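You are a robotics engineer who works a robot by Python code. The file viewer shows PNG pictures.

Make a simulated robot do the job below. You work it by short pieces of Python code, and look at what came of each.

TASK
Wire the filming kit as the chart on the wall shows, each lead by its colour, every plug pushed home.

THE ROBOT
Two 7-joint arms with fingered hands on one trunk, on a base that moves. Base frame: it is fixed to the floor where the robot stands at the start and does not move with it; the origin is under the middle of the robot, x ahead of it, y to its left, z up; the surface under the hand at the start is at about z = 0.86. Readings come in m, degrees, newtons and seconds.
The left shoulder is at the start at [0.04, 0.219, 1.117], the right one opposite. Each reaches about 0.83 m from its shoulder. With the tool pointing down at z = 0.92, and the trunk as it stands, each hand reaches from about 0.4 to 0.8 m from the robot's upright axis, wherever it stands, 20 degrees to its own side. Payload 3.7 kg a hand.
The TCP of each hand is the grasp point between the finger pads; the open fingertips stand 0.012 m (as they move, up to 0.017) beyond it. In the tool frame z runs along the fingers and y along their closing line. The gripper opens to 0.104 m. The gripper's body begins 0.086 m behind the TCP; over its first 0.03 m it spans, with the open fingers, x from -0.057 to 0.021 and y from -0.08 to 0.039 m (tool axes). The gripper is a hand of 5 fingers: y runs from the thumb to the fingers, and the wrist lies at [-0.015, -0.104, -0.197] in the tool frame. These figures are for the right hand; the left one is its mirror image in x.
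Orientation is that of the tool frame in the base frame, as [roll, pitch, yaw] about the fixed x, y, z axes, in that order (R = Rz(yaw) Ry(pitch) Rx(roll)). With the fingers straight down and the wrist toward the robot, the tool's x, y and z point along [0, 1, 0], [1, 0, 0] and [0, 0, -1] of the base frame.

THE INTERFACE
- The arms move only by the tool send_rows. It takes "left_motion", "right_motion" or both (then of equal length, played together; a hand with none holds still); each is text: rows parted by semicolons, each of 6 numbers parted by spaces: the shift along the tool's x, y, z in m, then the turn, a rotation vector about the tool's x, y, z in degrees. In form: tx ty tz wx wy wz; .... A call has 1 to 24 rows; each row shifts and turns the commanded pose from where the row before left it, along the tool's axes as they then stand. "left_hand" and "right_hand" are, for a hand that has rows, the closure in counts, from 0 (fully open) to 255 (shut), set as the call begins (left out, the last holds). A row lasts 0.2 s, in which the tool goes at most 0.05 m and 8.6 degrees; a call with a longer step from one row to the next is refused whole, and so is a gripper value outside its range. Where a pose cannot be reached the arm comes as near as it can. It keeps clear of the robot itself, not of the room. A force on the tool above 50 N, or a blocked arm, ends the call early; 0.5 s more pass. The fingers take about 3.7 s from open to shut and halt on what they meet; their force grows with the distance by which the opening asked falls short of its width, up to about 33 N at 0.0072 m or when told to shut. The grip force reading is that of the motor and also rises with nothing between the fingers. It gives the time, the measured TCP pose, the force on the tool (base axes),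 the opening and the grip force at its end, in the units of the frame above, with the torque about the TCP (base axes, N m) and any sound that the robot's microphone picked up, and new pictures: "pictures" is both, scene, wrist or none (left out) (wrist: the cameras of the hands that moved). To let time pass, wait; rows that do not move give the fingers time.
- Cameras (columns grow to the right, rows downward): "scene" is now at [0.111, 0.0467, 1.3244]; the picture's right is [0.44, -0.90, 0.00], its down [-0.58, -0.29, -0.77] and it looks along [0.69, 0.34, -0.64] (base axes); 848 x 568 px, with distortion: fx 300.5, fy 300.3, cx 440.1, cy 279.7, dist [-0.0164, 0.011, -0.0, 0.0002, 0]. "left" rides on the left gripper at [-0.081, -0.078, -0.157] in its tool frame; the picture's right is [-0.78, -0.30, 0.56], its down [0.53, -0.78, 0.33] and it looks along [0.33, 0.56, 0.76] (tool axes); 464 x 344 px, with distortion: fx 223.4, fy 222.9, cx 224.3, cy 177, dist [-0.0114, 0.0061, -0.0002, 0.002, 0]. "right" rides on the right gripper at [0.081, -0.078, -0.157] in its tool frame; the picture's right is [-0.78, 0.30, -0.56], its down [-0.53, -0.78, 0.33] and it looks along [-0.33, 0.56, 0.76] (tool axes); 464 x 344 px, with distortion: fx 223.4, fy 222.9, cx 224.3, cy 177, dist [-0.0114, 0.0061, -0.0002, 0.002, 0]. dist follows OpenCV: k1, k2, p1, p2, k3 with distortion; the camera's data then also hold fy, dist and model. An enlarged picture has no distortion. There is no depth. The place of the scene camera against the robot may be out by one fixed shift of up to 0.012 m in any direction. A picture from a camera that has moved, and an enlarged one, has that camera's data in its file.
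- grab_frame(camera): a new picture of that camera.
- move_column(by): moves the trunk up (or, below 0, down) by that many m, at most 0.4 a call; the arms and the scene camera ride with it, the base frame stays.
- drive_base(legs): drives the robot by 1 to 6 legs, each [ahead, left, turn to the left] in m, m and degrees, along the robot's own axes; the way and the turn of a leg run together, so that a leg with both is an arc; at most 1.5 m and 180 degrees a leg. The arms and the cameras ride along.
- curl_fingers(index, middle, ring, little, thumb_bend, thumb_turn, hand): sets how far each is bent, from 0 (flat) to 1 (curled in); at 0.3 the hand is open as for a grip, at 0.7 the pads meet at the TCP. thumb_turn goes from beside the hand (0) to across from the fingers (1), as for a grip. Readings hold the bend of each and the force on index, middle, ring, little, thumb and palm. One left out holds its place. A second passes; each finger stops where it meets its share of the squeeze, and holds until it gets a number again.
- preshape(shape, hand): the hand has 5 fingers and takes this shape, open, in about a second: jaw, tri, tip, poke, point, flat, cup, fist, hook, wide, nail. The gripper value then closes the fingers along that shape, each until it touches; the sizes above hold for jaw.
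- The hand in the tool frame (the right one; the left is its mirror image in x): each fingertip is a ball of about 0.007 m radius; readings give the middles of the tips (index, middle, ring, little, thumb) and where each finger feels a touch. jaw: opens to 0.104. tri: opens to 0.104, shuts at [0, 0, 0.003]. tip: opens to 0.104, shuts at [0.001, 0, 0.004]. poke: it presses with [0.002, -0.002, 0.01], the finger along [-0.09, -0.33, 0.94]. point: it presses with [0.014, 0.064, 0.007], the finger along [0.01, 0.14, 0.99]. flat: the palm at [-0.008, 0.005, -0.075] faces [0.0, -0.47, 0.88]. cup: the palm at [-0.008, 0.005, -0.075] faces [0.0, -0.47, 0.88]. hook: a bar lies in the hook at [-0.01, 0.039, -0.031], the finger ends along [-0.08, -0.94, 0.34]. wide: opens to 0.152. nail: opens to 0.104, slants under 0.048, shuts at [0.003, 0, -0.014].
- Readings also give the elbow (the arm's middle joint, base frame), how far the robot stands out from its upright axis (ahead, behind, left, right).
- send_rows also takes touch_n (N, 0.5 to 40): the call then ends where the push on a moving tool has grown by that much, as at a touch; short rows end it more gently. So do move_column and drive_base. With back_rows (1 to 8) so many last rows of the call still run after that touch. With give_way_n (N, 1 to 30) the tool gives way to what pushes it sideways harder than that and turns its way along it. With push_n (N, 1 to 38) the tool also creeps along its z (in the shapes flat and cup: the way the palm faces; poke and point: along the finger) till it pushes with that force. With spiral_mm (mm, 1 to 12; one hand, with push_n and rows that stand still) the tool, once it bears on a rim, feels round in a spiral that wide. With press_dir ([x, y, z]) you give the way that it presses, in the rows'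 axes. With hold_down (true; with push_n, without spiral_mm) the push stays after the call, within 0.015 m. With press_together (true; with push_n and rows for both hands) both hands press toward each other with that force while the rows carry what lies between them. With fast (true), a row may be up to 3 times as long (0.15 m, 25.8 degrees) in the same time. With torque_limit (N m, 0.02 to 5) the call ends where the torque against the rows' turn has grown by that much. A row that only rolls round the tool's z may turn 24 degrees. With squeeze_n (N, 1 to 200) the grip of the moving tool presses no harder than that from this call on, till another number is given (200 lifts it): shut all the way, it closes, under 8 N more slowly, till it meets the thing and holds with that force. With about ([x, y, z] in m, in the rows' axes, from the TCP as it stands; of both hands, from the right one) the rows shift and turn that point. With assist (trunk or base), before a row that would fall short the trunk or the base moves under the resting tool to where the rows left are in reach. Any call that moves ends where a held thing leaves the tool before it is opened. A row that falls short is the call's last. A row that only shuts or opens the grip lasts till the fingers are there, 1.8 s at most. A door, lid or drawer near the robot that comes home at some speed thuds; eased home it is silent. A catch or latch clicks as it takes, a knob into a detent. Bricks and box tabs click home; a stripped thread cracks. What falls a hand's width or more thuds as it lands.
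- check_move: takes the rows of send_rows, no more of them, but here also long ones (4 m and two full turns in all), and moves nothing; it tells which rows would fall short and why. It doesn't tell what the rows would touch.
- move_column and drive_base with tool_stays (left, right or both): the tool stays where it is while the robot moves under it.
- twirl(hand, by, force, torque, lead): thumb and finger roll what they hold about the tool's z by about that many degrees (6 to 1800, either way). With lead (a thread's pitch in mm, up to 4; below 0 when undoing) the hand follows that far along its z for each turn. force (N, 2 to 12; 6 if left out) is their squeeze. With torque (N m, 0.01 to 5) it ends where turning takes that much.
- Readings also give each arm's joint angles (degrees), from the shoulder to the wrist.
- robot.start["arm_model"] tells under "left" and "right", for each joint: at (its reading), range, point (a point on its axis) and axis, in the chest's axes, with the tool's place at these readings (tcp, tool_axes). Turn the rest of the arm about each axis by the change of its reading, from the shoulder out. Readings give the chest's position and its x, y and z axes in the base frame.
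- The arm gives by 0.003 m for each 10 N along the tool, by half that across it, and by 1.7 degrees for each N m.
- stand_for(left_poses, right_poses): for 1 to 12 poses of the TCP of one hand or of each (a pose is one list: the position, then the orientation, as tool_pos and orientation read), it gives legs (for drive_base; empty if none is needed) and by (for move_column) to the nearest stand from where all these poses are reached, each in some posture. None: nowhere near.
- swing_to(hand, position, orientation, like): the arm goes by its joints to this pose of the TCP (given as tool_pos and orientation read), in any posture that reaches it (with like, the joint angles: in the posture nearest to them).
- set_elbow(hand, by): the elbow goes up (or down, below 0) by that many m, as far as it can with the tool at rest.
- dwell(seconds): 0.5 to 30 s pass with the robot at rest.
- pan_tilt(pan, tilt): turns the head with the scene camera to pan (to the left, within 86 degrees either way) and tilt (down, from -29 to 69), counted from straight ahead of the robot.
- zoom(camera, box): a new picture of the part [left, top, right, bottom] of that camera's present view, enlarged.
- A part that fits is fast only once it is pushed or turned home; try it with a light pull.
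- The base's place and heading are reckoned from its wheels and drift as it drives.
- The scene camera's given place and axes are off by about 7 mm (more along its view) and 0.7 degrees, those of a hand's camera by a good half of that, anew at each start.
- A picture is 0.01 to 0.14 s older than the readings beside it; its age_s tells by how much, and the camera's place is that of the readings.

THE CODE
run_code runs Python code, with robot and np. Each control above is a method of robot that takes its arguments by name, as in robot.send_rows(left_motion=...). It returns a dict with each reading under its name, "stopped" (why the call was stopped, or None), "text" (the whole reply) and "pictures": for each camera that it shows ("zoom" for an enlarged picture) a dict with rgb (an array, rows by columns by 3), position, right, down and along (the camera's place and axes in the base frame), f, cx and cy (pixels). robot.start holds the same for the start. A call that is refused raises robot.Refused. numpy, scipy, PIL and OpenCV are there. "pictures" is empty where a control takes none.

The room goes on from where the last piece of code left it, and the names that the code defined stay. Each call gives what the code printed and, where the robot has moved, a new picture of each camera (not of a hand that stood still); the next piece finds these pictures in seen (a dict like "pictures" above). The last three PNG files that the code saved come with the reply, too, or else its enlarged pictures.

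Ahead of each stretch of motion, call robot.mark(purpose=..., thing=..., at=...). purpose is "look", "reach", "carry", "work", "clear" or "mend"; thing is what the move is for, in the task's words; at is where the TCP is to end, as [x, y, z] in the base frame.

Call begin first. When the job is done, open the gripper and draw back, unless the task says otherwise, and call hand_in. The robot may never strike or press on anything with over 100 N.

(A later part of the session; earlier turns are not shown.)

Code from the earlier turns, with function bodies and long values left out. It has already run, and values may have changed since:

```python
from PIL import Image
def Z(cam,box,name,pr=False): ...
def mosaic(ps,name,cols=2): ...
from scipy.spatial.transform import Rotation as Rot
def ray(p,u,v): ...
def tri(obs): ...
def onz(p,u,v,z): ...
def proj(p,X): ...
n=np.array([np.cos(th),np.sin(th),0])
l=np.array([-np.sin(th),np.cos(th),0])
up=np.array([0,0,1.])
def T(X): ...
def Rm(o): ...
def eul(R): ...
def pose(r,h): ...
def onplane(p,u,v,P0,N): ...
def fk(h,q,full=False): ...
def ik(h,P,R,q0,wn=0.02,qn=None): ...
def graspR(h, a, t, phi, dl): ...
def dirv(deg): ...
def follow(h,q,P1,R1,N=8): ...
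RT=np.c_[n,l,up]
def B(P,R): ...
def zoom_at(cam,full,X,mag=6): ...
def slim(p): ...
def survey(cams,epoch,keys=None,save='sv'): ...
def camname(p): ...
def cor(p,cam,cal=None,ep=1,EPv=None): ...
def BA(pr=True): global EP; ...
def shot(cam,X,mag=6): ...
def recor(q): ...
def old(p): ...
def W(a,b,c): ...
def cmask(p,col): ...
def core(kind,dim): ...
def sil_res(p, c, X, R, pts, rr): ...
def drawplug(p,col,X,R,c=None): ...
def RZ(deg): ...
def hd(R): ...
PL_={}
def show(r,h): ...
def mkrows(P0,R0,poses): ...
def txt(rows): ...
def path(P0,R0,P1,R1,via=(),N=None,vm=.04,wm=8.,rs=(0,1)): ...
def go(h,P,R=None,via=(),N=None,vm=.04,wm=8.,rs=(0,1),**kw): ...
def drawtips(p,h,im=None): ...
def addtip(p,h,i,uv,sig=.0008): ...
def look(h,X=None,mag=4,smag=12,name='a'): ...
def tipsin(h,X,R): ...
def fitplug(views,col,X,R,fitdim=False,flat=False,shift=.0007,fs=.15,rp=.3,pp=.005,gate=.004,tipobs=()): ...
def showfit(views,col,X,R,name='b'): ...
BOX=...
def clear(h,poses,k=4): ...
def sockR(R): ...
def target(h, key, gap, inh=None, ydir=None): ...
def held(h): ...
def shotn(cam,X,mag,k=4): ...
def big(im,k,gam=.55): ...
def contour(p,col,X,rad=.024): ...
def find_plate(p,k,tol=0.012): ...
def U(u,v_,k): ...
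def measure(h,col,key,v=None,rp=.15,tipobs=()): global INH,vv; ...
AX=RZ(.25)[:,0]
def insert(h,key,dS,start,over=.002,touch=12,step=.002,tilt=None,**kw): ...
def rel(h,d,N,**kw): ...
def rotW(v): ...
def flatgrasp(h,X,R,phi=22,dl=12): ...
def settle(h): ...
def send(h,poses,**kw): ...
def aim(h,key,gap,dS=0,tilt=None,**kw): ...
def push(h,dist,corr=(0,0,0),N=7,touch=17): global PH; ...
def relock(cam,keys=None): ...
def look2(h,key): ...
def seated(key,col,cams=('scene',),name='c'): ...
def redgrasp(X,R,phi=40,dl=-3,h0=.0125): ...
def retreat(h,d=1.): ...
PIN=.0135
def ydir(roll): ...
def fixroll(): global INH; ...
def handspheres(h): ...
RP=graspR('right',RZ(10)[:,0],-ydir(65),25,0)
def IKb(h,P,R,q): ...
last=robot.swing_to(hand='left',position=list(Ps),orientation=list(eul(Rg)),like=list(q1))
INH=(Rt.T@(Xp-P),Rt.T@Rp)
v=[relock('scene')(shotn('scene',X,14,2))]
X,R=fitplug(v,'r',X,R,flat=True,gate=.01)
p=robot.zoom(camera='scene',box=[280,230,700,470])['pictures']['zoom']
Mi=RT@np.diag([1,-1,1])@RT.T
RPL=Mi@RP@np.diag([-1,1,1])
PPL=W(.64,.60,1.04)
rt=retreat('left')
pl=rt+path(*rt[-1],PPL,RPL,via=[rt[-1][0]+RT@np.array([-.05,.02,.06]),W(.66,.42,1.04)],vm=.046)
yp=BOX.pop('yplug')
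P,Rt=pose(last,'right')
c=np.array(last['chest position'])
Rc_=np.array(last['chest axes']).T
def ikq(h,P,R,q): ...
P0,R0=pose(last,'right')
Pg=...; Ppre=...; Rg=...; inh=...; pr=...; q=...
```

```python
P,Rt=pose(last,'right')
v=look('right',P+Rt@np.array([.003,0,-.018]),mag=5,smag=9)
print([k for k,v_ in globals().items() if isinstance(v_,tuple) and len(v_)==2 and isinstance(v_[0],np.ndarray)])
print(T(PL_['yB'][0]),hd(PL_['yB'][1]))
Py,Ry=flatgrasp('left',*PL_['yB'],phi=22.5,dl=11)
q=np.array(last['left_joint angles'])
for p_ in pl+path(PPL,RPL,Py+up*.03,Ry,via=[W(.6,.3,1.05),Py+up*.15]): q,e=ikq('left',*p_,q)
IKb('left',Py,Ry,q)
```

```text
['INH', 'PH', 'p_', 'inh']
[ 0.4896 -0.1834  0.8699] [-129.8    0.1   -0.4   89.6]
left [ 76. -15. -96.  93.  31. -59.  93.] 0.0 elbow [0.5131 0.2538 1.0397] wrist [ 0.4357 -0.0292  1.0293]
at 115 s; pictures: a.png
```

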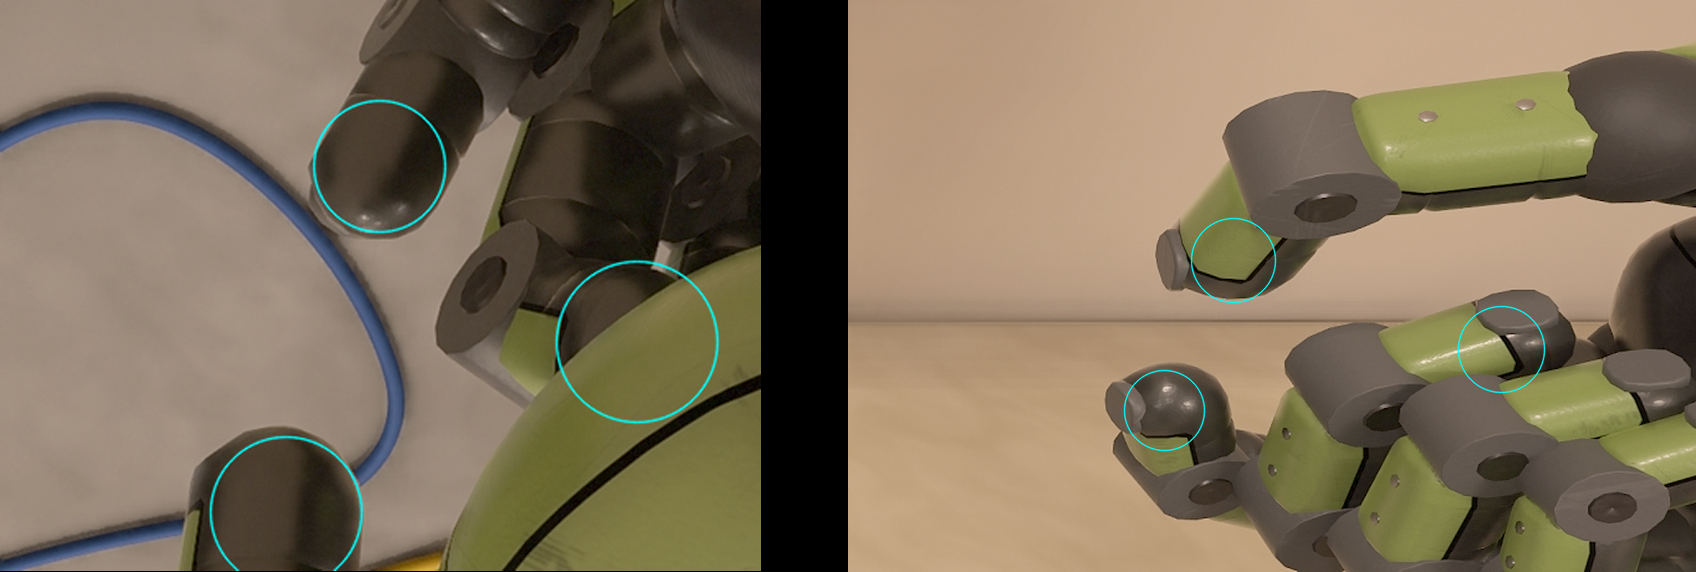

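```python
def both(pl,pr,check=False,**kw):
    global last
    N=max(len(pl),len(pr));a={}
    for h_,ps in(('left',pl),('right',pr)):
        rows=mkrows(*pose(last,h_),ps);a[h_+'_motion']=txt(np.vstack([rows,np.zeros((N-len(rows),6))]))
    if check: print(N,robot.check_move(**a)['text'].split('\n')[0]);return
    last=robot.send_rows(**a,**kw)
    for h_ in('left','right'): show(last,h_);settle(h_)
def redpose(X,R,phi,th,back=.006):
    _,Rg=redgrasp(X,rotW([0,0,th])@R,phi=phi,dl=0,h0=0);a=R[:,0].copy();a[2]=0
    mid=np.array(last['right_fingertips'])[[0,4]].mean(0)
    return X-a*back-Rg@mid,Rg
P0,R0=pose(last,'right')
for phi,th in((6,5),(8,5),(10,5),(12,5)):
    Pg,Rg=redpose(X,R,phi,th);Ppre=Pg+up*.028
    pr=path(P0,R0,Ppre,Rg,via=[W(.64,.05,1.04),W(.68,.37,1.0)],vm=.046,rs=(0,.95))
    print(phi,th,T(Pg));both(pl,pr+[(Pg-up*.002,Rg)],check=True)
print([(T(a_[0])[1].round(2),T(b_[0])[1].round(2)) for a_,b_ in zip(pl+[pl[-1]]*9,pr)])
```

```text
6 5 [0.691  0.3905 0.8519]
20 right hand would fall short: row 19 (row 19: joint 2 at its end (1 is at the shoulder); short by 0.014 m and 1.0 degrees; no clear posture reaches the last pose from here; it does with the base 0.1 m ahead and 0.0 to the left; it does with the tool turned by [14.0, -6.0, -1.0] degrees about the base axes; with assist the robot looks for a place from which the rows are in reach)
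8 5 [0.691  0.391  0.8518]
20 every row is in reach
10 5 [0.691  0.3916 0.8518]
20 every row is in reach
12 5 [0.6909 0.3921 0.8518]
20 every row is in reach
[(np.float64(0.2), np.float64(-0.28)), (np.float64(0.21), np.float64(-0.23)), (np.float64(0.22), np.float64(-0.19)), (np.float64(0.23), np.float64(-0.14)), (np.float64(0.26), np.float64(-0.1)), (np.float64(0.3), np.float64(-0.06)), (np.float64(0.33), np.float64(-0.01)), (np.float64(0.37), np.float64(0.03)), (np.float64(0.41), np.float64(0.07)), (np.float64(0.45), np.float64(0.12)), (np.float64(0.5), np.float64(0.16)), (np.float64(0.54), np.float64(0.2)), (np.float64(0.58), np.float64(0.25)), (np.float64(0.6), np.float64(0.29)), (np.float64(0.6), np.float64(0.32)), (np.float64(0.6), np.float64(0.35)), (np.float64(0.6), np.float64(0.37)), (np.float64(0.6), np.float64(0.39)), (np.float64(0.6), np.float64(0.39))]
at 115 s; pictures: scene
```

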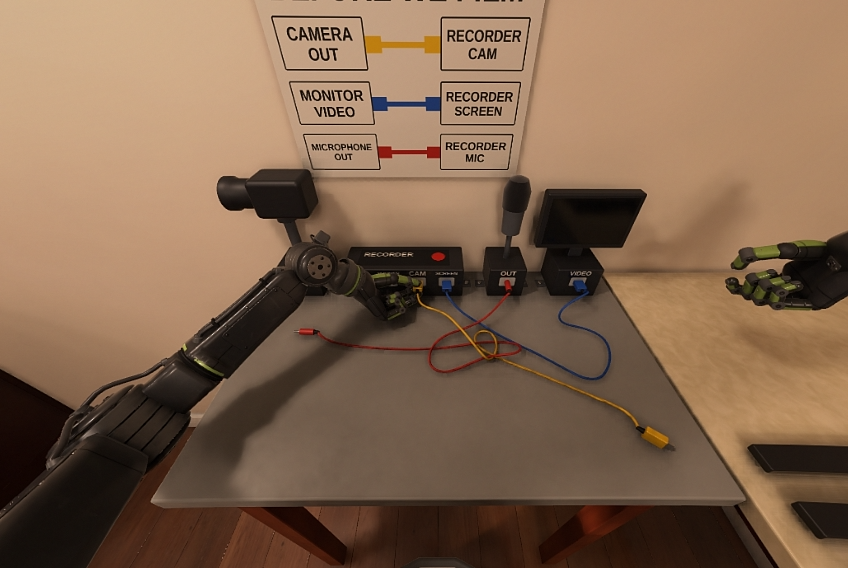

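```python
fl=lambda P:[float(x) for x in P]
h='left';P,Rt=pose(last,h);rt=retreat('left')
robot.mark(purpose='clear',thing='yellow plug in the recorder CAM socket',at=fl(rt[-1][0]))
r=send(h,[(P,Rt)]*3+rt,hand=213)
if r['stopped'] is None:
    P,Rt=pose(last,'left')
    pl=path(P,Rt,PPL,RPL,via=[P+RT@np.array([-.05,.02,.06]),W(.66,.42,1.04)],vm=.046)
    Pg,Rg=redpose(X,R,12,5);Ppre=Pg+up*.028
    pr=path(*pose(last,'right'),Ppre,Rg,via=[W(.64,.05,1.04),W(.68,.37,1.0)],vm=.046,rs=(0,.95))
    robot.mark(purpose='reach',thing='free plug of the red lead',at=fl(Pg))
    both(pl,pr,right_hand=197)
    h='right';P,Rt=pose(last,h);print(T(P-Ppre)*1000,T(Rot.from_matrix(Rt@Rg.T).as_rotvec(degrees=True)))
    v=look(h,X)
    seated('cam','y',cams=('scene',),name='c')
```

```text
t 117.6 stopped None | T [0.767  0.2237 0.9271] [-110.7, 11.3, -132.9] F [-0.4  0.1  0. ] M [-0.03, -0.03, -0.04]
   gap 0.0189 grip 0.0 bend [0.63, 0.64, 0.95, 0.96, 0.62, 1.0] ff [0.1, 0.0, 0.0, 0.1, 0.1, 0.0] q [59.8, 35.5, -51.7, 97.3, 63.8, -76.8, 164.6]
   tips [[-0.0095, 0.0165, 0.0044], [0.0078, 0.0145, 0.0039], [0.025, -0.0076, -0.0538], [0.0373, -0.0082, -0.0627], [-0.0004, -0.0167, 0.0036]]
    {"left joints allow a turn about the tool's z of": [120.0, -50.0]}
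   err mm [ 0.4 -0.8  2. ] deg [-0.15 -0.13  0.15]
   settled by [-0.3 -1.1 -2.1]
   rest err mm [ 0.1 -1.9 -0.1] deg [-0.16 -0.14 -0.11]
t 122.6 stopped None | T [0.6374 0.5997 1.046 ] [-112.5, 9.8, -148.4] F [ 0.1  0.3 -1.1] M [0.02, -0.01, 0.0]
   gap 0.0183 grip 0.1 bend [0.63, 0.64, 0.95, 0.96, 0.62, 1.0] ff [0.1, 0.0, 0.1, 0.1, 0.0, 0.0] q [58.6, 76.2, -29.0, 74.9, 103.9, -102.5, 102.1]
   tips [[-0.0095, 0.0165, 0.0044], [0.0078, 0.0145, 0.0039], [0.025, -0.0076, -0.0538], [0.0373, -0.0082, -0.0627], [-0.0004, -0.0167, 0.0036]]
    {"left joints allow a turn about the tool's z of": [80.0, -20.0], "right joints allow a turn about the tool's z of": [0.0, -50.0]}
   settled by [ 0.7 -1.3 -2.1]
t 122.6 stopped None | T [0.6948 0.3932 0.879 ] [-180.0, -12.0, 111.6] F [0.5 0.6 0.4] M [0.01, -0.02, 0.04]
   gap 0.0233 grip 0.0 bend [0.72, 0.93, 0.95, 0.96, 0.5, 1.0] ff [0.0, 0.0, 0.0, 0.0, 0.0, 0.1] q [86.0, -20.1, -94.6, 57.2, -126.7, 67.1, -93.1]
   tips [[0.0033, 0.0196, -0.0139], [-0.0075, -0.0027, -0.0478], [-0.025, -0.0075, -0.0548], [-0.0359, -0.0085, -0.0623], [0.0025, -0.019, -0.0158]]
    {"left joints allow a turn about the tool's z of": [80.0, -20.0], "right joints allow a turn about the tool's z of": [0.0, -50.0]}
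   settled by [ 0.5 -0.7 -0.6]
[ 4.3079  0.3547 -1.3885] [-0.0171  0.1166  0.1278]
   relock scene ['dot'] [-0. -0. -0.] [-0.  0. -0.]
cam gap mm -0.0 [0. 0.] [ 0.2  0.  90.   0. ]
at 123 s; pictures: scene, right, left, a.png, c.png
```

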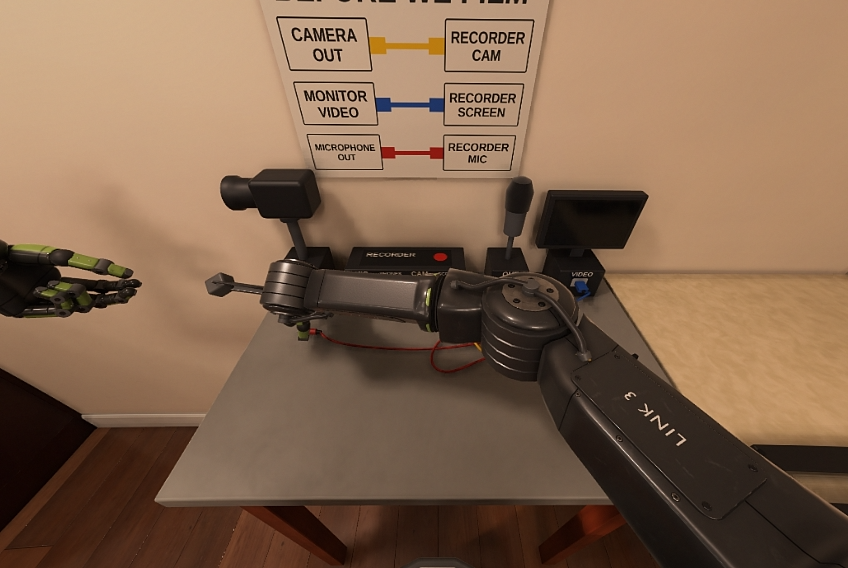

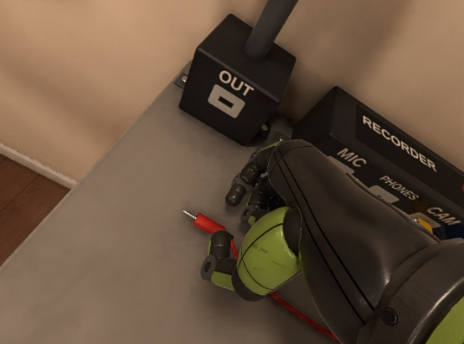

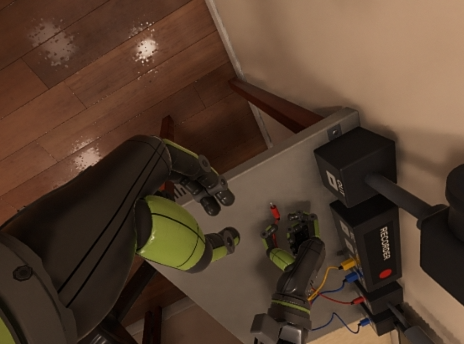

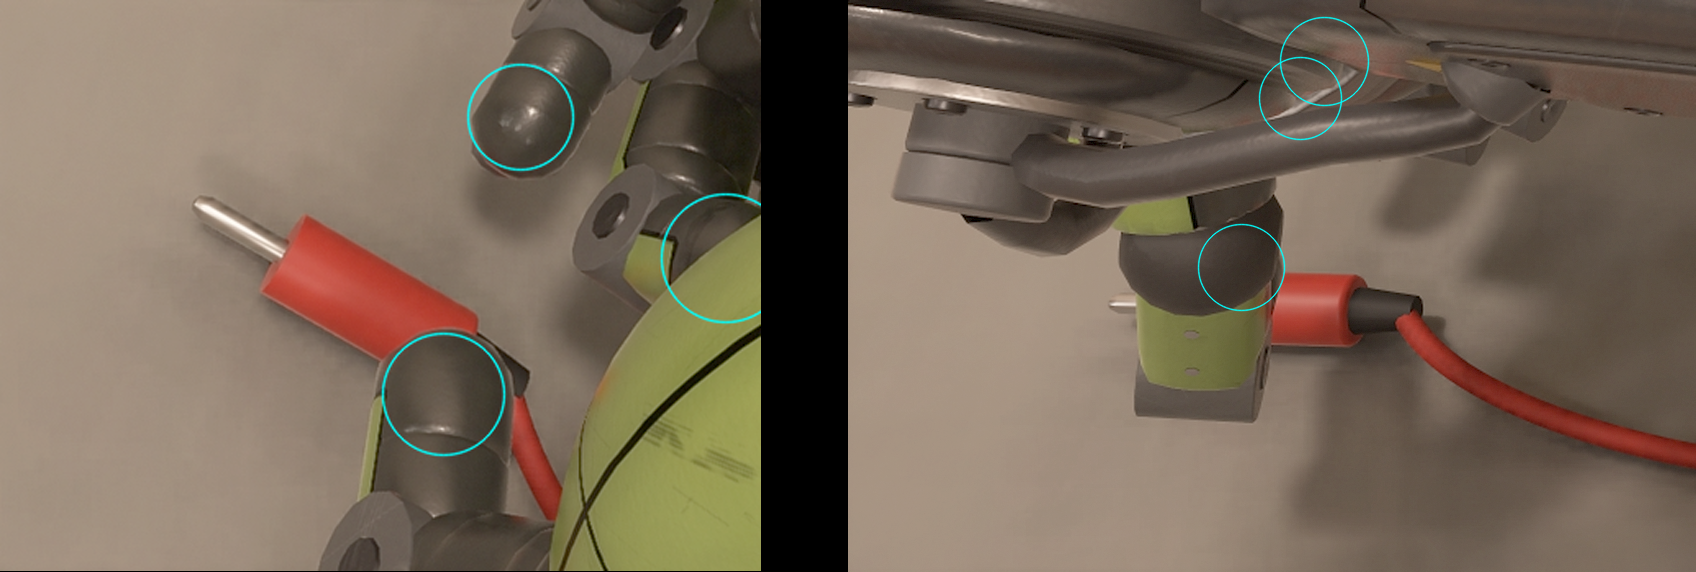

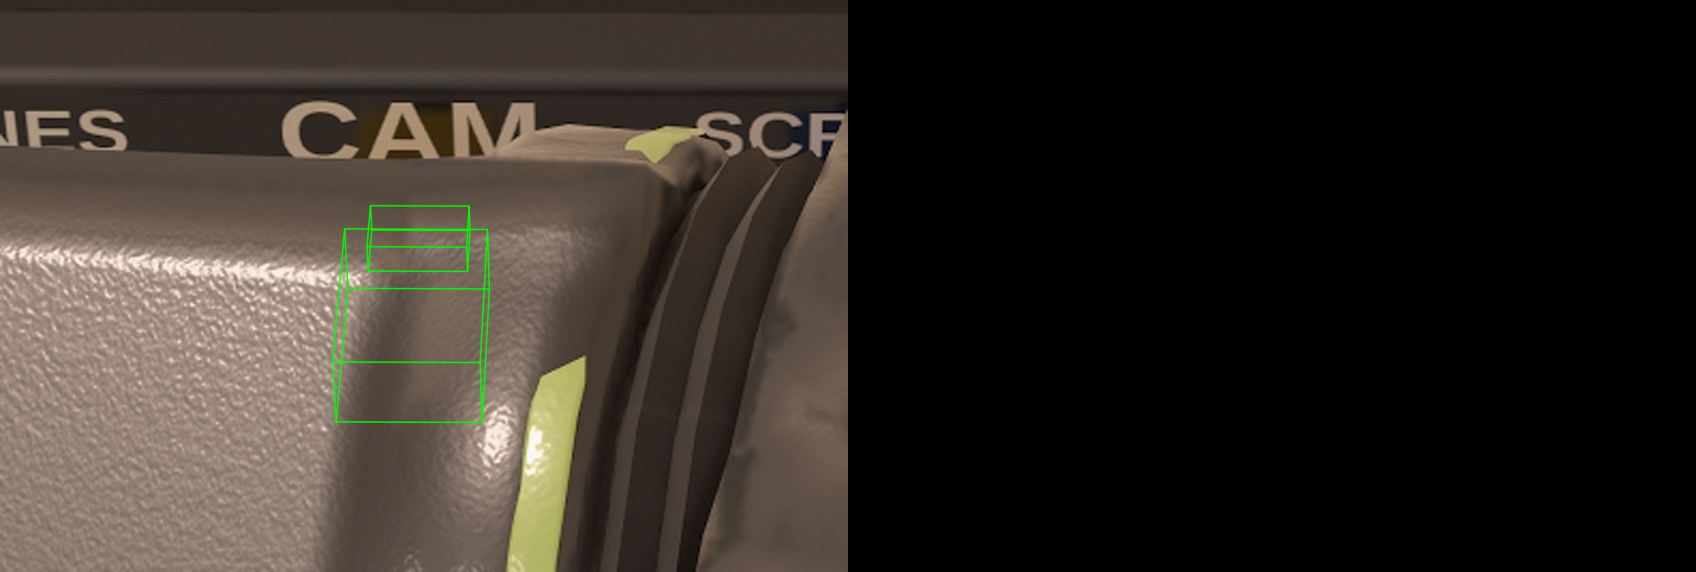

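```python
h='right'
v=[shotn('right',X,5,2),shotn('scene',X,14,2),shotn('left',X,8,2)]
X2,R2=fitplug(v,'r',X,R,flat=True,gate=.006);X2,R2=fitplug(v,'r',X2,R2,flat=True,gate=.003);showfit(v,'r',X2,R2)
print(T(X2),hd(R2),fitplug.sd,[(T(s)*1000).round(1) for s in fitplug.sh])
Xh=X2+fitplug.sh[0]
Pg,Rg=redpose(Xh,R2,12,4);print(T(Pg),T(pose(last,h)[0]));IKb('right',Pg,Rg,np.array(last['right_joint angles']))
```

```text
[0.6932 0.397  0.8662] [88.3  0.3 -2.  88. ] [0.6 0.6 0.8 0.1 0.1 0.2] [array([ 0. ,  0.2, -0. ]), array([-0.7,  0. , -0.6]), array([ 0.7, -0.2,  0.6])]
[0.6927 0.3914 0.8511] [0.6952 0.3925 0.8784]
right [  83.  -20.  -97.   57. -129.   66.  -90.] 0.0 elbow [0.5093 0.0524 1.0797] wrist [0.5906 0.3317 1.0409]
at 123 s; pictures: b.png
```

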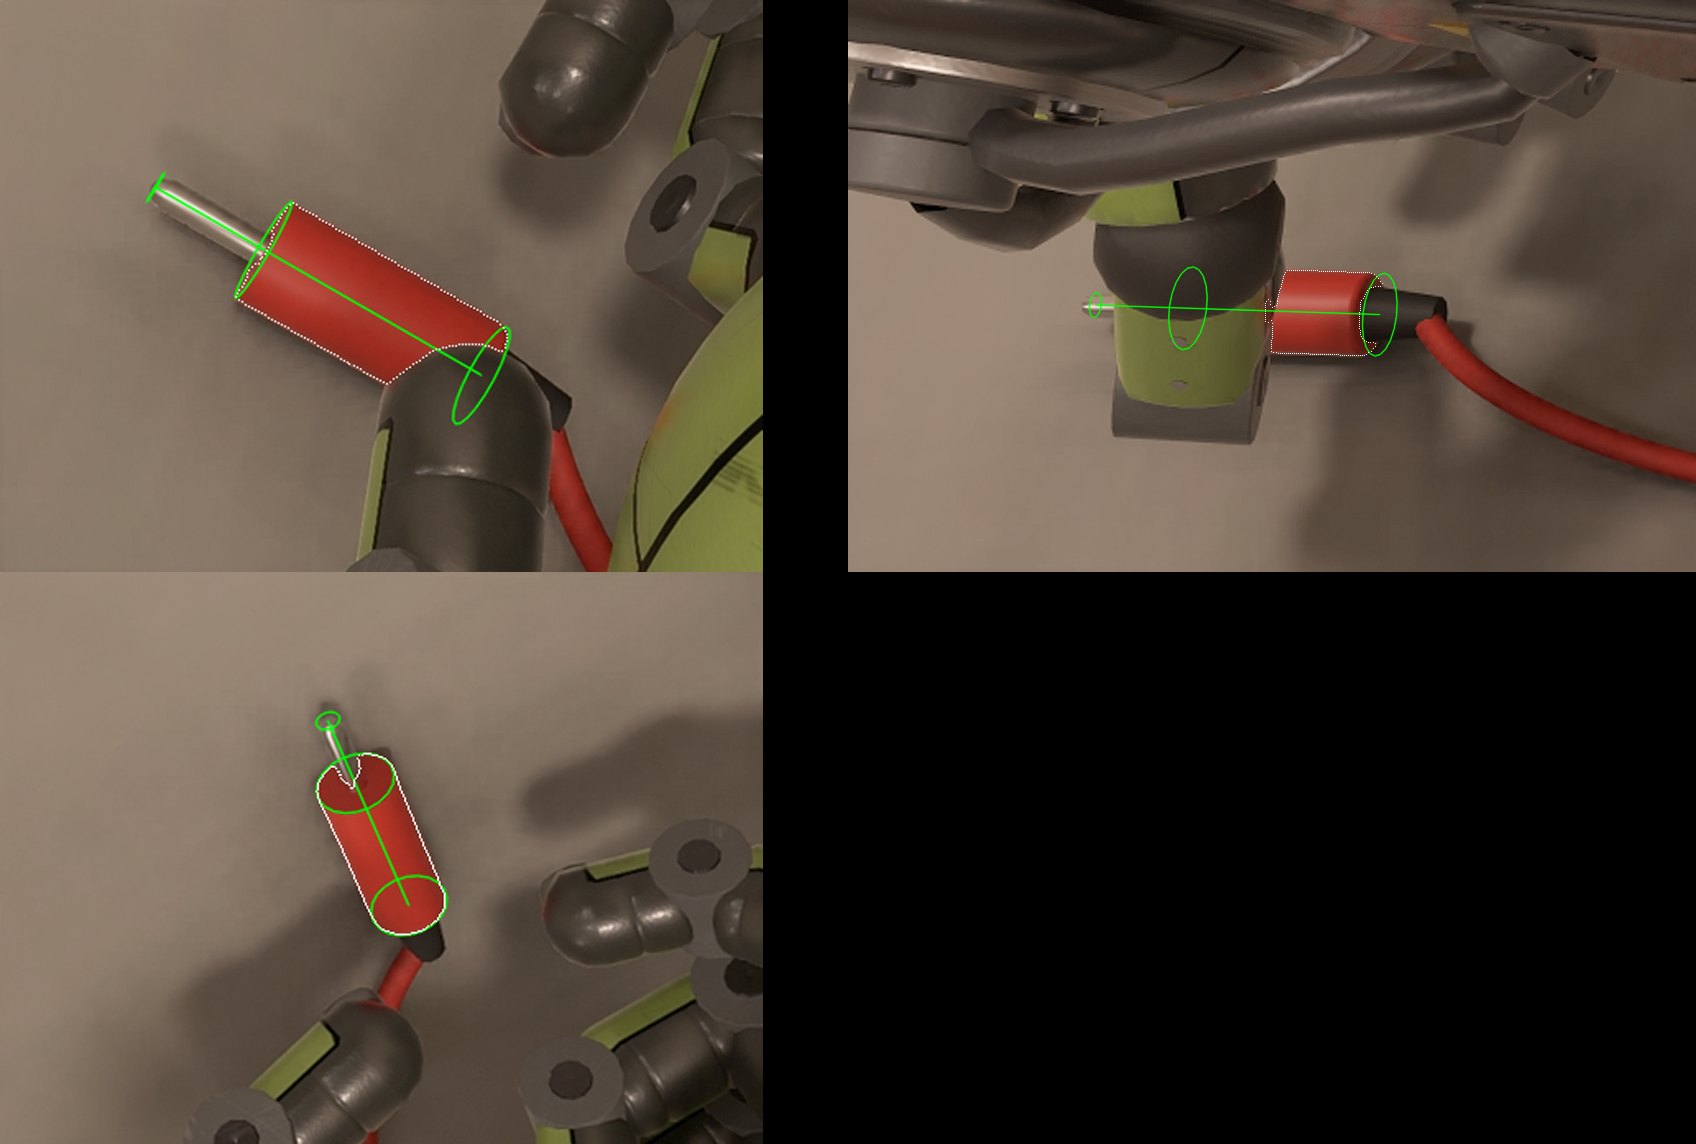

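```python
X,R=Xh,R2
Pd=Pg.copy();Pd[2]=.8555
r=go(h,Pd,Rg,via=[Pd+up*.012],N=4)
dn=[float(x) for x in Rg.T@(-up)]
r=send(h,[],still=3,push_n=3,press_dir=dn)
tipsin(h,X,R)
v=[shotn('right',X,5,1),shotn('left',X,8,1)]
mosaic([{'rgb':big(drawtips(p,h)['rgb'],1.66)} for p in v],'a')
```

```text
t 123.8 stopped None | T [0.6935 0.3944 0.8586] [180.0, -11.9, 110.3] F [-0.3  0.2 -0.2] M [0.01, -0.02, -0.01]
   gap 0.0233 grip 0.0 bend [0.72, 0.93, 0.95, 0.96, 0.5, 1.0] ff [0.0, 0.0, 0.0, 0.0, 0.0, 0.1] q [82.4, -20.6, -94.1, 56.5, -131.1, 67.6, -91.7]
   tips [[0.0033, 0.0196, -0.0139], [-0.0075, -0.0027, -0.0478], [-0.025, -0.0075, -0.0548], [-0.0359, -0.0085, -0.0623], [0.0025, -0.019, -0.0158]]
    {"right joints allow a turn about the tool's z of": [0.0, -50.0]}
   err mm [0.7 3.  3.1] deg [-0.1  -0.   -0.17]
   settled by [-0.  -0.6 -1.1]
   rest err mm [0.7 2.4 2. ] deg [-0.04 -0.04  0.05]
t 124.7 stopped None | T [0.6935 0.3916 0.8544] [180.0, -11.8, 110.3] F [ 0.1 -0.4  0.9] M [0.03, 0.04, 0.0]
   gap 0.0233 grip 0.1 bend [0.72, 0.93, 0.95, 0.96, 0.5, 1.0] ff [0.0, 0.1, 0.0, 0.0, 0.0, 0.0] q [82.1, -20.8, -94.4, 56.2, -131.2, 67.2, -91.6]
   tips [[0.0033, 0.0196, -0.0139], [-0.0075, -0.0027, -0.0478], [-0.025, -0.0075, -0.0548], [-0.0359, -0.0085, -0.0623], [0.0025, -0.019, -0.0158]]
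    {'left_mean force': [0.06, -0.07, 0.12], 'right_mean force': [-0.04, 0.04, -0.09], "right joints allow a turn about the tool's z of": [0.0, -50.0]}
   settled by [ 0.7  1.8 -0.4]
tips in plug frame mm (index, middle, thumb) [[-2.0, -20.6, 1.4], [-20.9, -0.6, 33.1], [-5.8, 17.7, 4.4]]
at 125 s; pictures: scene, right, a.png
```

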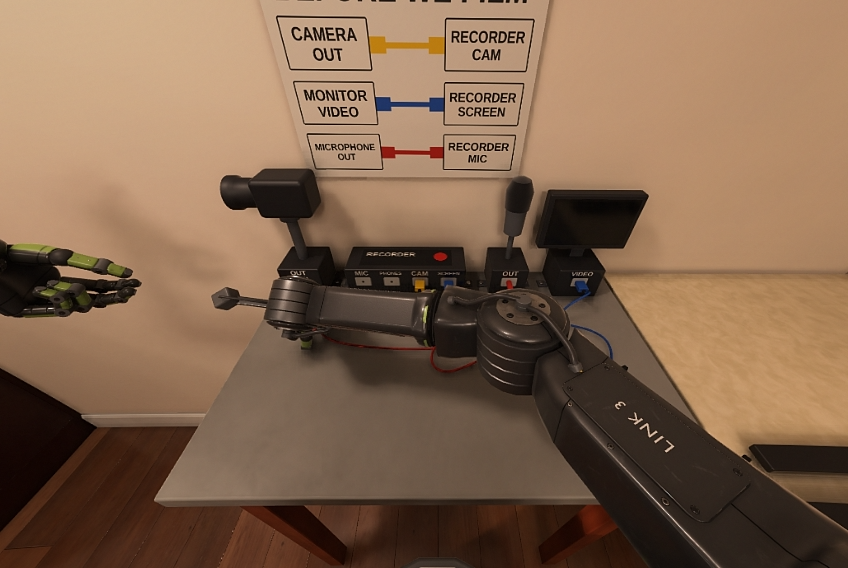

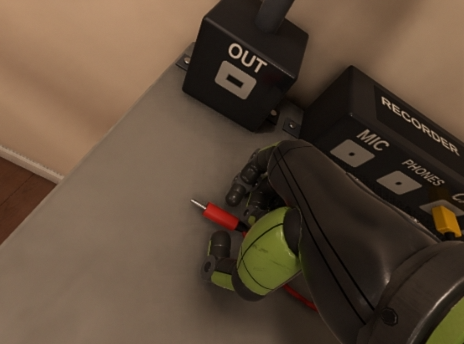

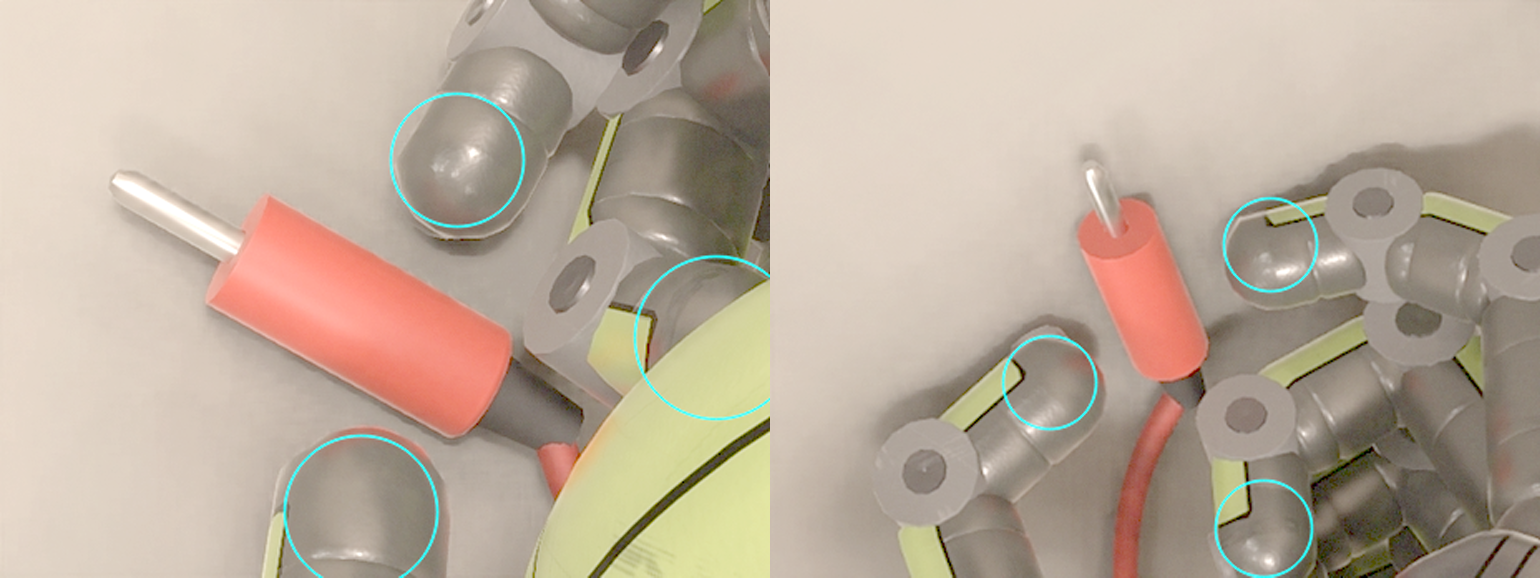

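```python
v=[shotn('right',X,5,2),shotn('left',X,8,2)]
X2,R2=fitplug(v,'r',X,R,flat=True,gate=.004);X,R=X2+fitplug.sh[0],R2;print(T(X),hd(R));tipsin(h,X,R)
Pg,Rg=redpose(X,R,12,4);P,Rt=pose(last,h);d=Pg-P;d[2]=0;print(T(d)*1000)
r=rel(h,d,N=1,still=2,push_n=3,press_dir=dn)
tipsin(h,X,R)
```

```text
[0.6935 0.3981 0.8675] [88.4  0.3 -2.  88. ]
tips in plug frame mm (index, middle, thumb) [[-2.9, -20.3, 0.2], [-21.8, -0.3, 31.9], [-6.7, 18.0, 3.1]]
[-1.1867 -1.0924  0.    ]
t 125.7 stopped None | T [0.6916 0.3918 0.853 ] [180.0, -11.9, 110.3] F [0.1 0.2 5.1] M [-0.04, 0.09, -0.02]
   gap 0.0234 grip 0.0 bend [0.72, 0.93, 0.95, 0.96, 0.5, 1.0] ff [0.4, 0.0, 0.0, 0.1, 4.6, 0.1] q [81.9, -20.4, -94.7, 56.8, -131.5, 67.2, -91.1]
   tips [[0.0033, 0.0196, -0.0139], [-0.0075, -0.0027, -0.0478], [-0.025, -0.0075, -0.0548], [-0.0359, -0.0085, -0.0623], [0.0025, -0.019, -0.0158]]
    {'left_mean force': [-0.23, -0.14, 0.08], 'right_mean force': [-0.26, 0.16, 2.75], 'right_touch': [[0.0011, 0.0197, -0.007], None, None, None, [-0.0016, -0.0213, -0.0084]], "right joints allow a turn about the tool's z of": [0.0, -50.0]}
   err mm [-1.5 -0.5 -1. ] deg [ 0.03  0.16 -0.19]
   settled by [ 0.7  0.1 -1.6]
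   rest err mm [-0.8 -0.5 -2.6] deg [ 0.04  0.05 -0.03]
tips in plug frame mm (index, middle, thumb) [[-4.6, -18.3, -2.4], [-23.5, 1.7, 29.4], [-8.4, 20.0, 0.6]]
at 126 s; pictures: scene, 1678_zoom.png, 1680_zoom.png, 1682_zoom.png
```

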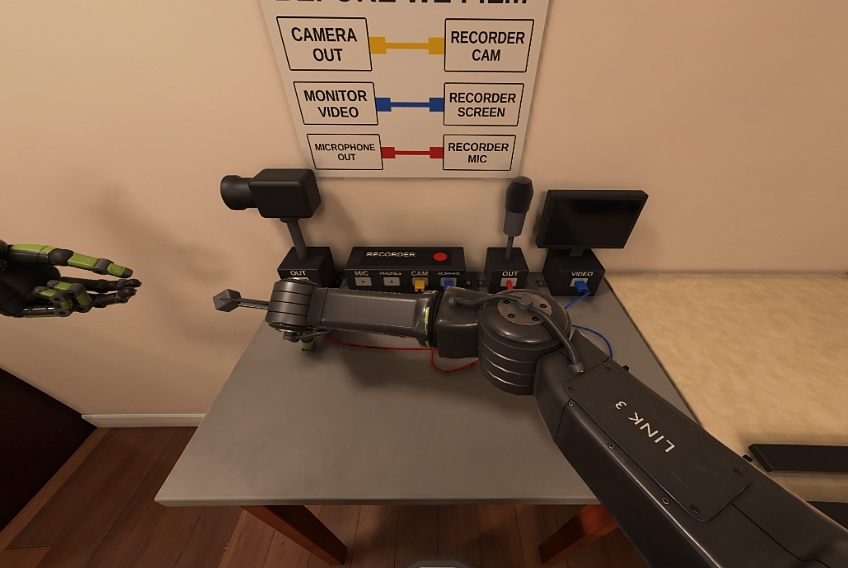

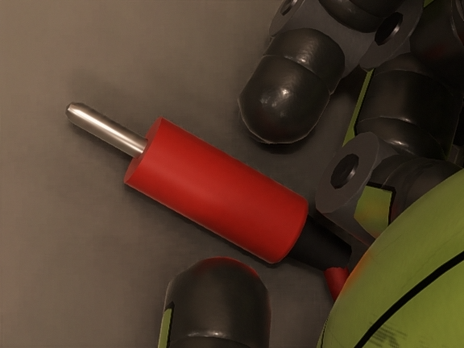

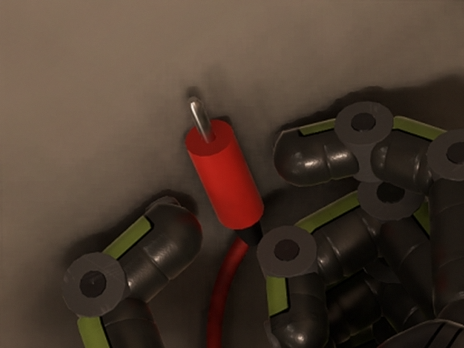

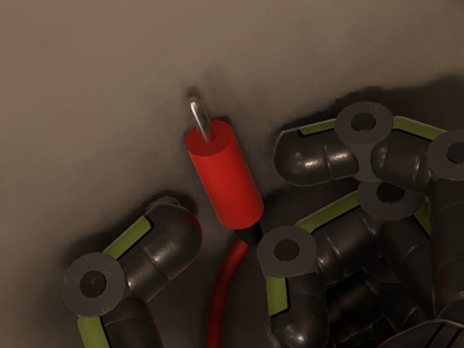

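```python
r=send(h,[],still=7,push_n=3,press_dir=dn,hand=255,squeeze_n=5)
def refit(h,col,X,R,cams=None,gate=.006):
    global INH
    o='left' if h=='right' else 'right'
    v=[shotn(c,X,{h:5,o:8,'scene':14}[c],2) for c in cams or(h,o)]
    X,R=fitplug(v,col,X,R,gate=gate);X,R=fitplug(v,col,X,R,gate=.002);showfit(v,col,X,R)
    X=X+fitplug.sh[0];P,Rt=pose(last,h);INH=(Rt.T@(X-P),Rt.T@R)
    print('plug',T(X),hd(R),fitplug.sd,'in hand',(INH[0]*1000).round(1),INH[1][:,0].round(3));tipsin(h,X,R);return X,R
X,R=refit(h,'r',X,R)
```

```text
t 128.3 stopped None | T [0.6915 0.3919 0.8532] [180.0, -11.8, 110.3] F [-0.9  0.6  3.6] M [0.0, -0.02, 0.05]
   gap 0.0069 grip 5.2 bend [0.75, 0.99, 1.0, 1.0, 0.5, 1.0] ff [5.9, 0.0, 0.1, 0.0, 6.2, 0.0] q [82.0, -20.4, -94.7, 56.9, -131.5, 67.3, -91.1]
   tips [[0.0047, 0.0092, -0.0137], [-0.0075, -0.0019, -0.0567], [-0.025, -0.0058, -0.0633], [-0.0372, -0.0058, -0.069], [0.0032, -0.0126, -0.016]]
    {'left_mean force': [0.07, 0.16, 0.05], 'right_mean force': [-0.45, -0.64, 2.79], 'right_touch': [[0.0028, 0.0061, -0.0118], None, None, None, [0.0024, -0.0078, -0.0137]], "right joints allow a turn about the tool's z of": [0.0, -50.0]}
   settled by [ 0.8  0.1 -1.6]
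plug [0.6892 0.3989 0.8676] [90.6 -1.4 -0.2 88.6] [0.6 0.6 0.8 1.7 4.6 0.4] in hand [ 10.1  -2.7 -14.3] [0.973 0.03  0.229]
tips in plug frame mm (index, middle, thumb) [[-4.8, -12.1, -1.8], [-26.8, -1.6, 37.3], [-7.4, 9.7, 0.1]]
at 128 s; pictures: scene, right, b.png
```

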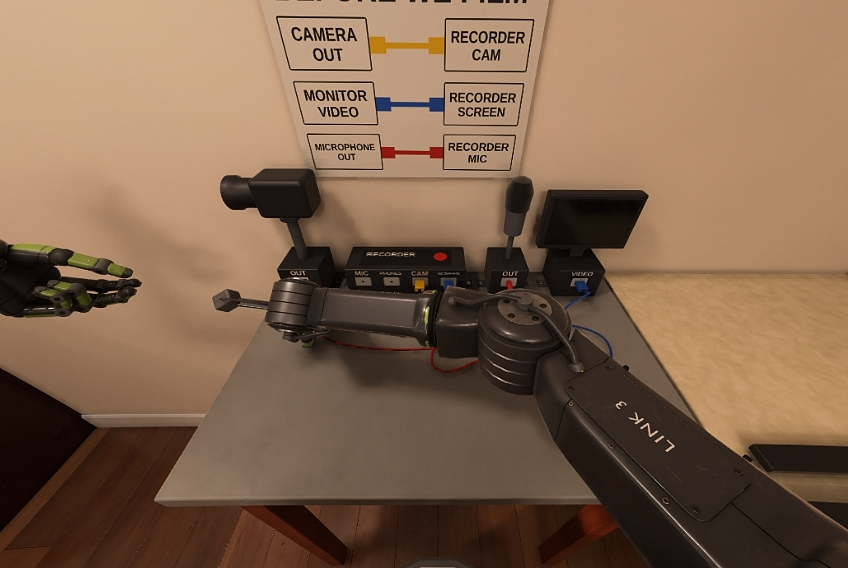

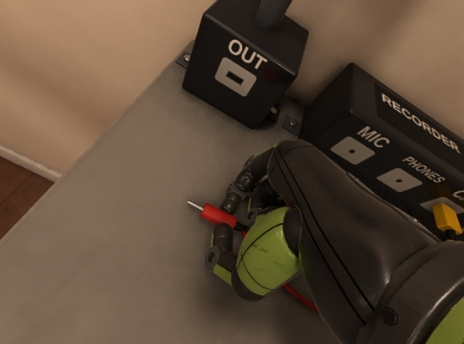

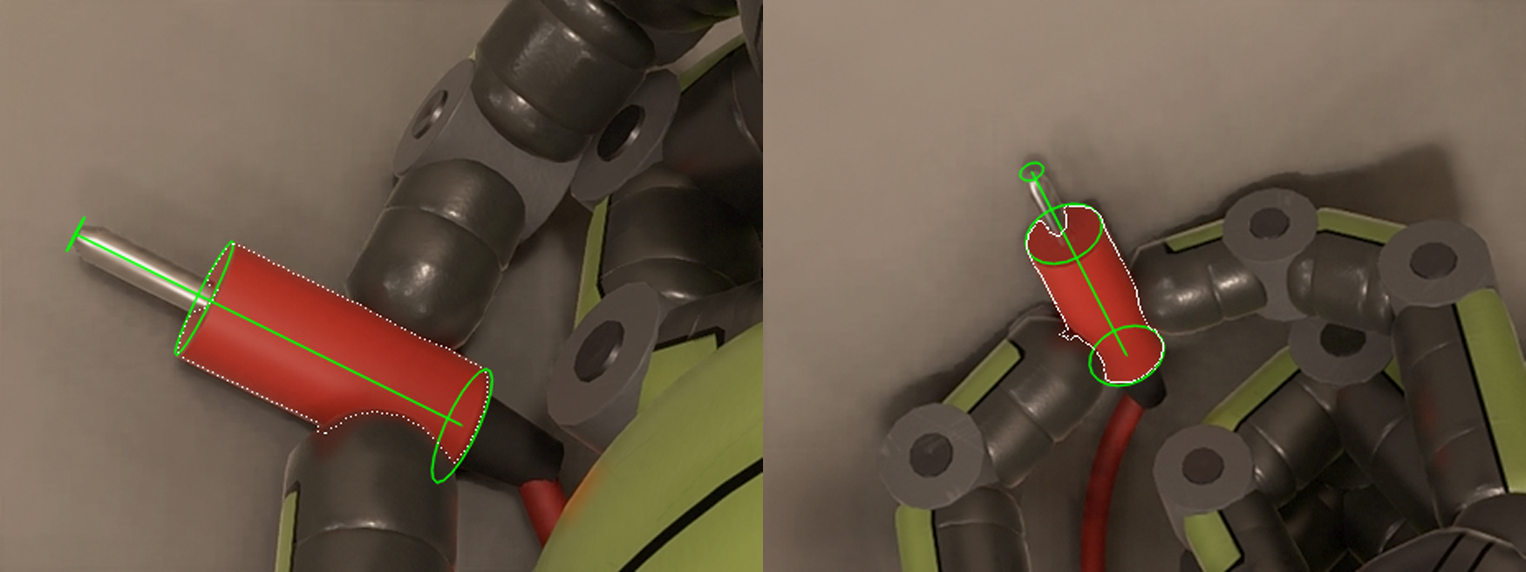

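```python
fixroll()
P1,R1=target('right','mic',PIN+.008,ydir=ydir(55))
robot.mark(purpose='carry',thing='red plug to the recorder MIC socket',at=fl(P1))
r=rel(h,up*.024,N=3)
X,R=refit(h,'r',*held(h));fixroll()
for roll in(50,55,60):
    P1,R1=target('right','mic',0,ydir=ydir(roll));print(roll,end=' ');clear('right',[(P1,R1)],5)
    q=np.array(last['right_joint angles'])
    for p_ in path(*pose(last,h),P1+AX*.008,R1,N=5)[:-1]: q,e=ikq('right',*p_,q)
    IKb('right',P1+AX*.008,R1,q)
```

```text
t 129.8 stopped None | T [0.692  0.393  0.8731] [180.0, -11.8, 110.3] F [-0.4  0.3 -0.4] M [-0.01, -0.02, -0.02]
   gap 0.0074 grip 3.4 bend [0.75, 0.98, 0.99, 1.0, 0.5, 1.0] ff [2.9, 0.0, 0.0, 0.1, 3.1, 0.0] q [84.4, -20.2, -93.2, 58.0, -129.7, 69.1, -91.8]
   tips [[0.0047, 0.0092, -0.0137], [-0.009, -0.0033, -0.0545], [-0.0251, -0.0063, -0.0607], [-0.0353, -0.0068, -0.0672], [0.0018, -0.013, -0.0152]]
    {'right_touch': [[0.0035, 0.0038, -0.0134], None, None, None, [0.002, -0.0072, -0.014]], "right joints allow a turn about the tool's z of": [0.0, -60.0]}
   err mm [-0.3  1.  -2.5] deg [-0.08  0.11 -0.17]
   settled by [-0.7 -1.1  0.7]
   rest err mm [-1.  -0.1 -1.8] deg [0.02 0.02 0.01]
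plug [0.6881 0.3984 0.8889] [94.3 -0.7  0.3 89.3] [0.6 0.6 0.8 2.1 4.7 0.4] in hand [  9.6  -2.9 -13.4] [ 0.975 -0.036  0.217]
tips in plug frame mm (index, middle, thumb) [[-5.3, -12.0, -0.7], [-27.1, 1.5, 36.1], [-7.7, 10.3, 0.0]]
50 clearance [(('index', 'rec'), (0.0102, 0)), (('thumb', 'rec'), (0.0109, 0)), (('index', 'table'), (0.0194, 0)), (('middle', 'rec'), (0.0254, 0)), (('middle', 'table'), (0.0264, 0))]
right [  83.  -21.  -68.   25. -113.   79.  -37.] 0.0 elbow [0.5093 0.0508 1.0869] wrist [0.7342 0.2391 1.097 ]
55 clearance [(('index', 'rec'), (0.0102, 0)), (('thumb', 'rec'), (0.0109, 0)), (('index', 'table'), (0.0153, 0)), (('middle', 'table'), (0.0244, 0)), (('middle', 'rec'), (0.0254, 0))]
right [  80.  -16.  -66.   33. -112.   77.  -34.] 0.0 elbow [0.5172 0.0259 1.0718] wrist [0.7343 0.2226 1.0905]
60 clearance [(('index', 'rec'), (0.0102, 0)), (('thumb', 'rec'), (0.0109, 0)), (('index', 'table'), (0.0114, 0)), (('middle', 'table'), (0.0225, 0)), (('ring', 'table'), (0.0254, 0))]
right [  77.  -12.  -65.   39. -111.   75.  -33.] 0.0 elbow [0.5209 0.0068 1.0581] wrist [0.7343 0.2068 1.0825]
at 130 s; pictures: scene, right, b.png
```

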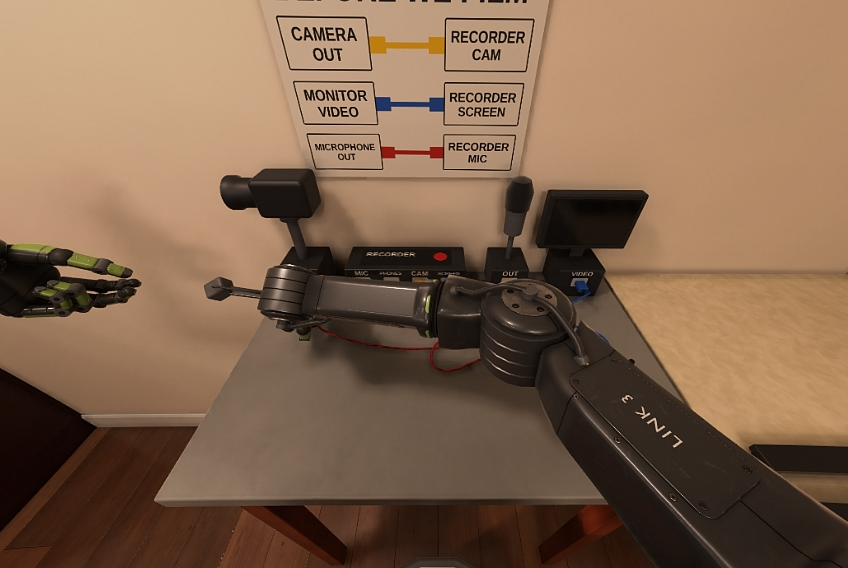

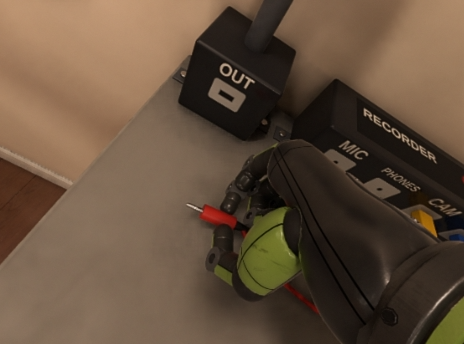

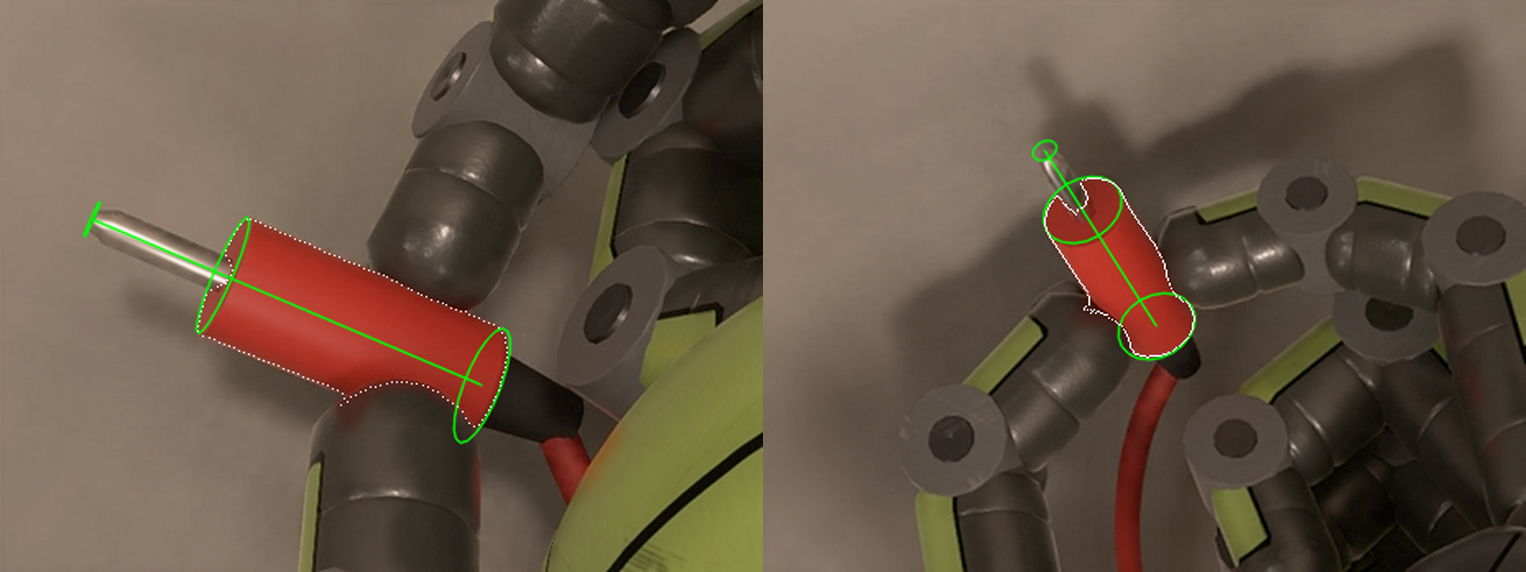

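```python
ROLL=56
P,Rt=pose(last,h);P1,R1=target('right','mic',PIN+.009,ydir=ydir(ROLL));P1=P1+up*.002
ps=path(P,Rt,P1,R1,via=[P+up*.04-l*.01,P1+up*.02-n*.05],vm=.03,wm=8.,rs=(.04,1))
clear(h,ps,6);send(h,ps,check=True)
q=np.array(last['right_joint angles'])
for p_ in ps: q,e=ikq(h,*p_,q);print(T(p_[0]),q.round(),round(e,1))
```

```text
clearance [(('index', 'table'), (0.0165, 14)), (('middle', 'table'), (0.026, 14)), (('index', 'yplug'), (0.0282, 14)), (('ring', 'table'), (0.0285, 14)), (('index', 'rec'), (0.0327, 14)), (('thumb', 'rec'), (0.0334, 14))]
15 every row is in reach
right fingertips at the last pose, as now bent (base frame): [[0.626, 0.521, 0.899], [0.614, 0.492, 0.931], [0.597, 0.486, 0.935], [0.587, 0.481, 0.938], [0.621, 0.532, 0.918]]
[0.6915 0.389  0.8816] [  85.  -21.  -92.   57. -129.   70.  -90.] 0.0
[0.6922 0.3849 0.8883] [  85.  -20.  -90.   57. -128.   73.  -85.] 0.0
[0.6935 0.3796 0.8941] [  84.  -19.  -88.   57. -126.   75.  -80.] 0.0
[0.6953 0.3735 0.8988] [  84.  -18.  -86.   57. -125.   77.  -75.] 0.0
[0.6977 0.3668 0.9026] [  84.  -17.  -84.   58. -124.   79.  -70.] 0.0
[0.7007 0.3596 0.9055] [  83.  -16.  -82.   58. -123.   80.  -65.] 0.0
[0.7044 0.3523 0.9075] [  82.  -15.  -80.   59. -122.   82.  -60.] 0.0
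[0.7088 0.3451 0.9086] [  82.  -13.  -78.   59. -121.   83.  -54.] 0.0
[0.7139 0.3383 0.9089] [  81.  -12.  -76.   59. -120.   83.  -49.] 0.0
[0.7199 0.3319 0.9084] [  80.  -11.  -74.   58. -119.   84.  -44.] 0.0
[0.7266 0.3264 0.9071] [  79.  -10.  -72.   58. -118.   84.  -40.] 0.0
[0.7341 0.3219 0.9051] [  78.  -10.  -70.   56. -117.   83.  -35.] 0.0
[0.7426 0.3187 0.9023] [  77.  -10.  -68.   54. -117.   83.  -31.] 0.0
[0.752  0.317  0.8988] [  76.  -10.  -67.   52. -116.   81.  -27.] 0.0
[0.757  0.3167 0.8968] [  76.  -11.  -66.   50. -116.   81.  -25.] 0.0
at 130 s; pictures: scene
```

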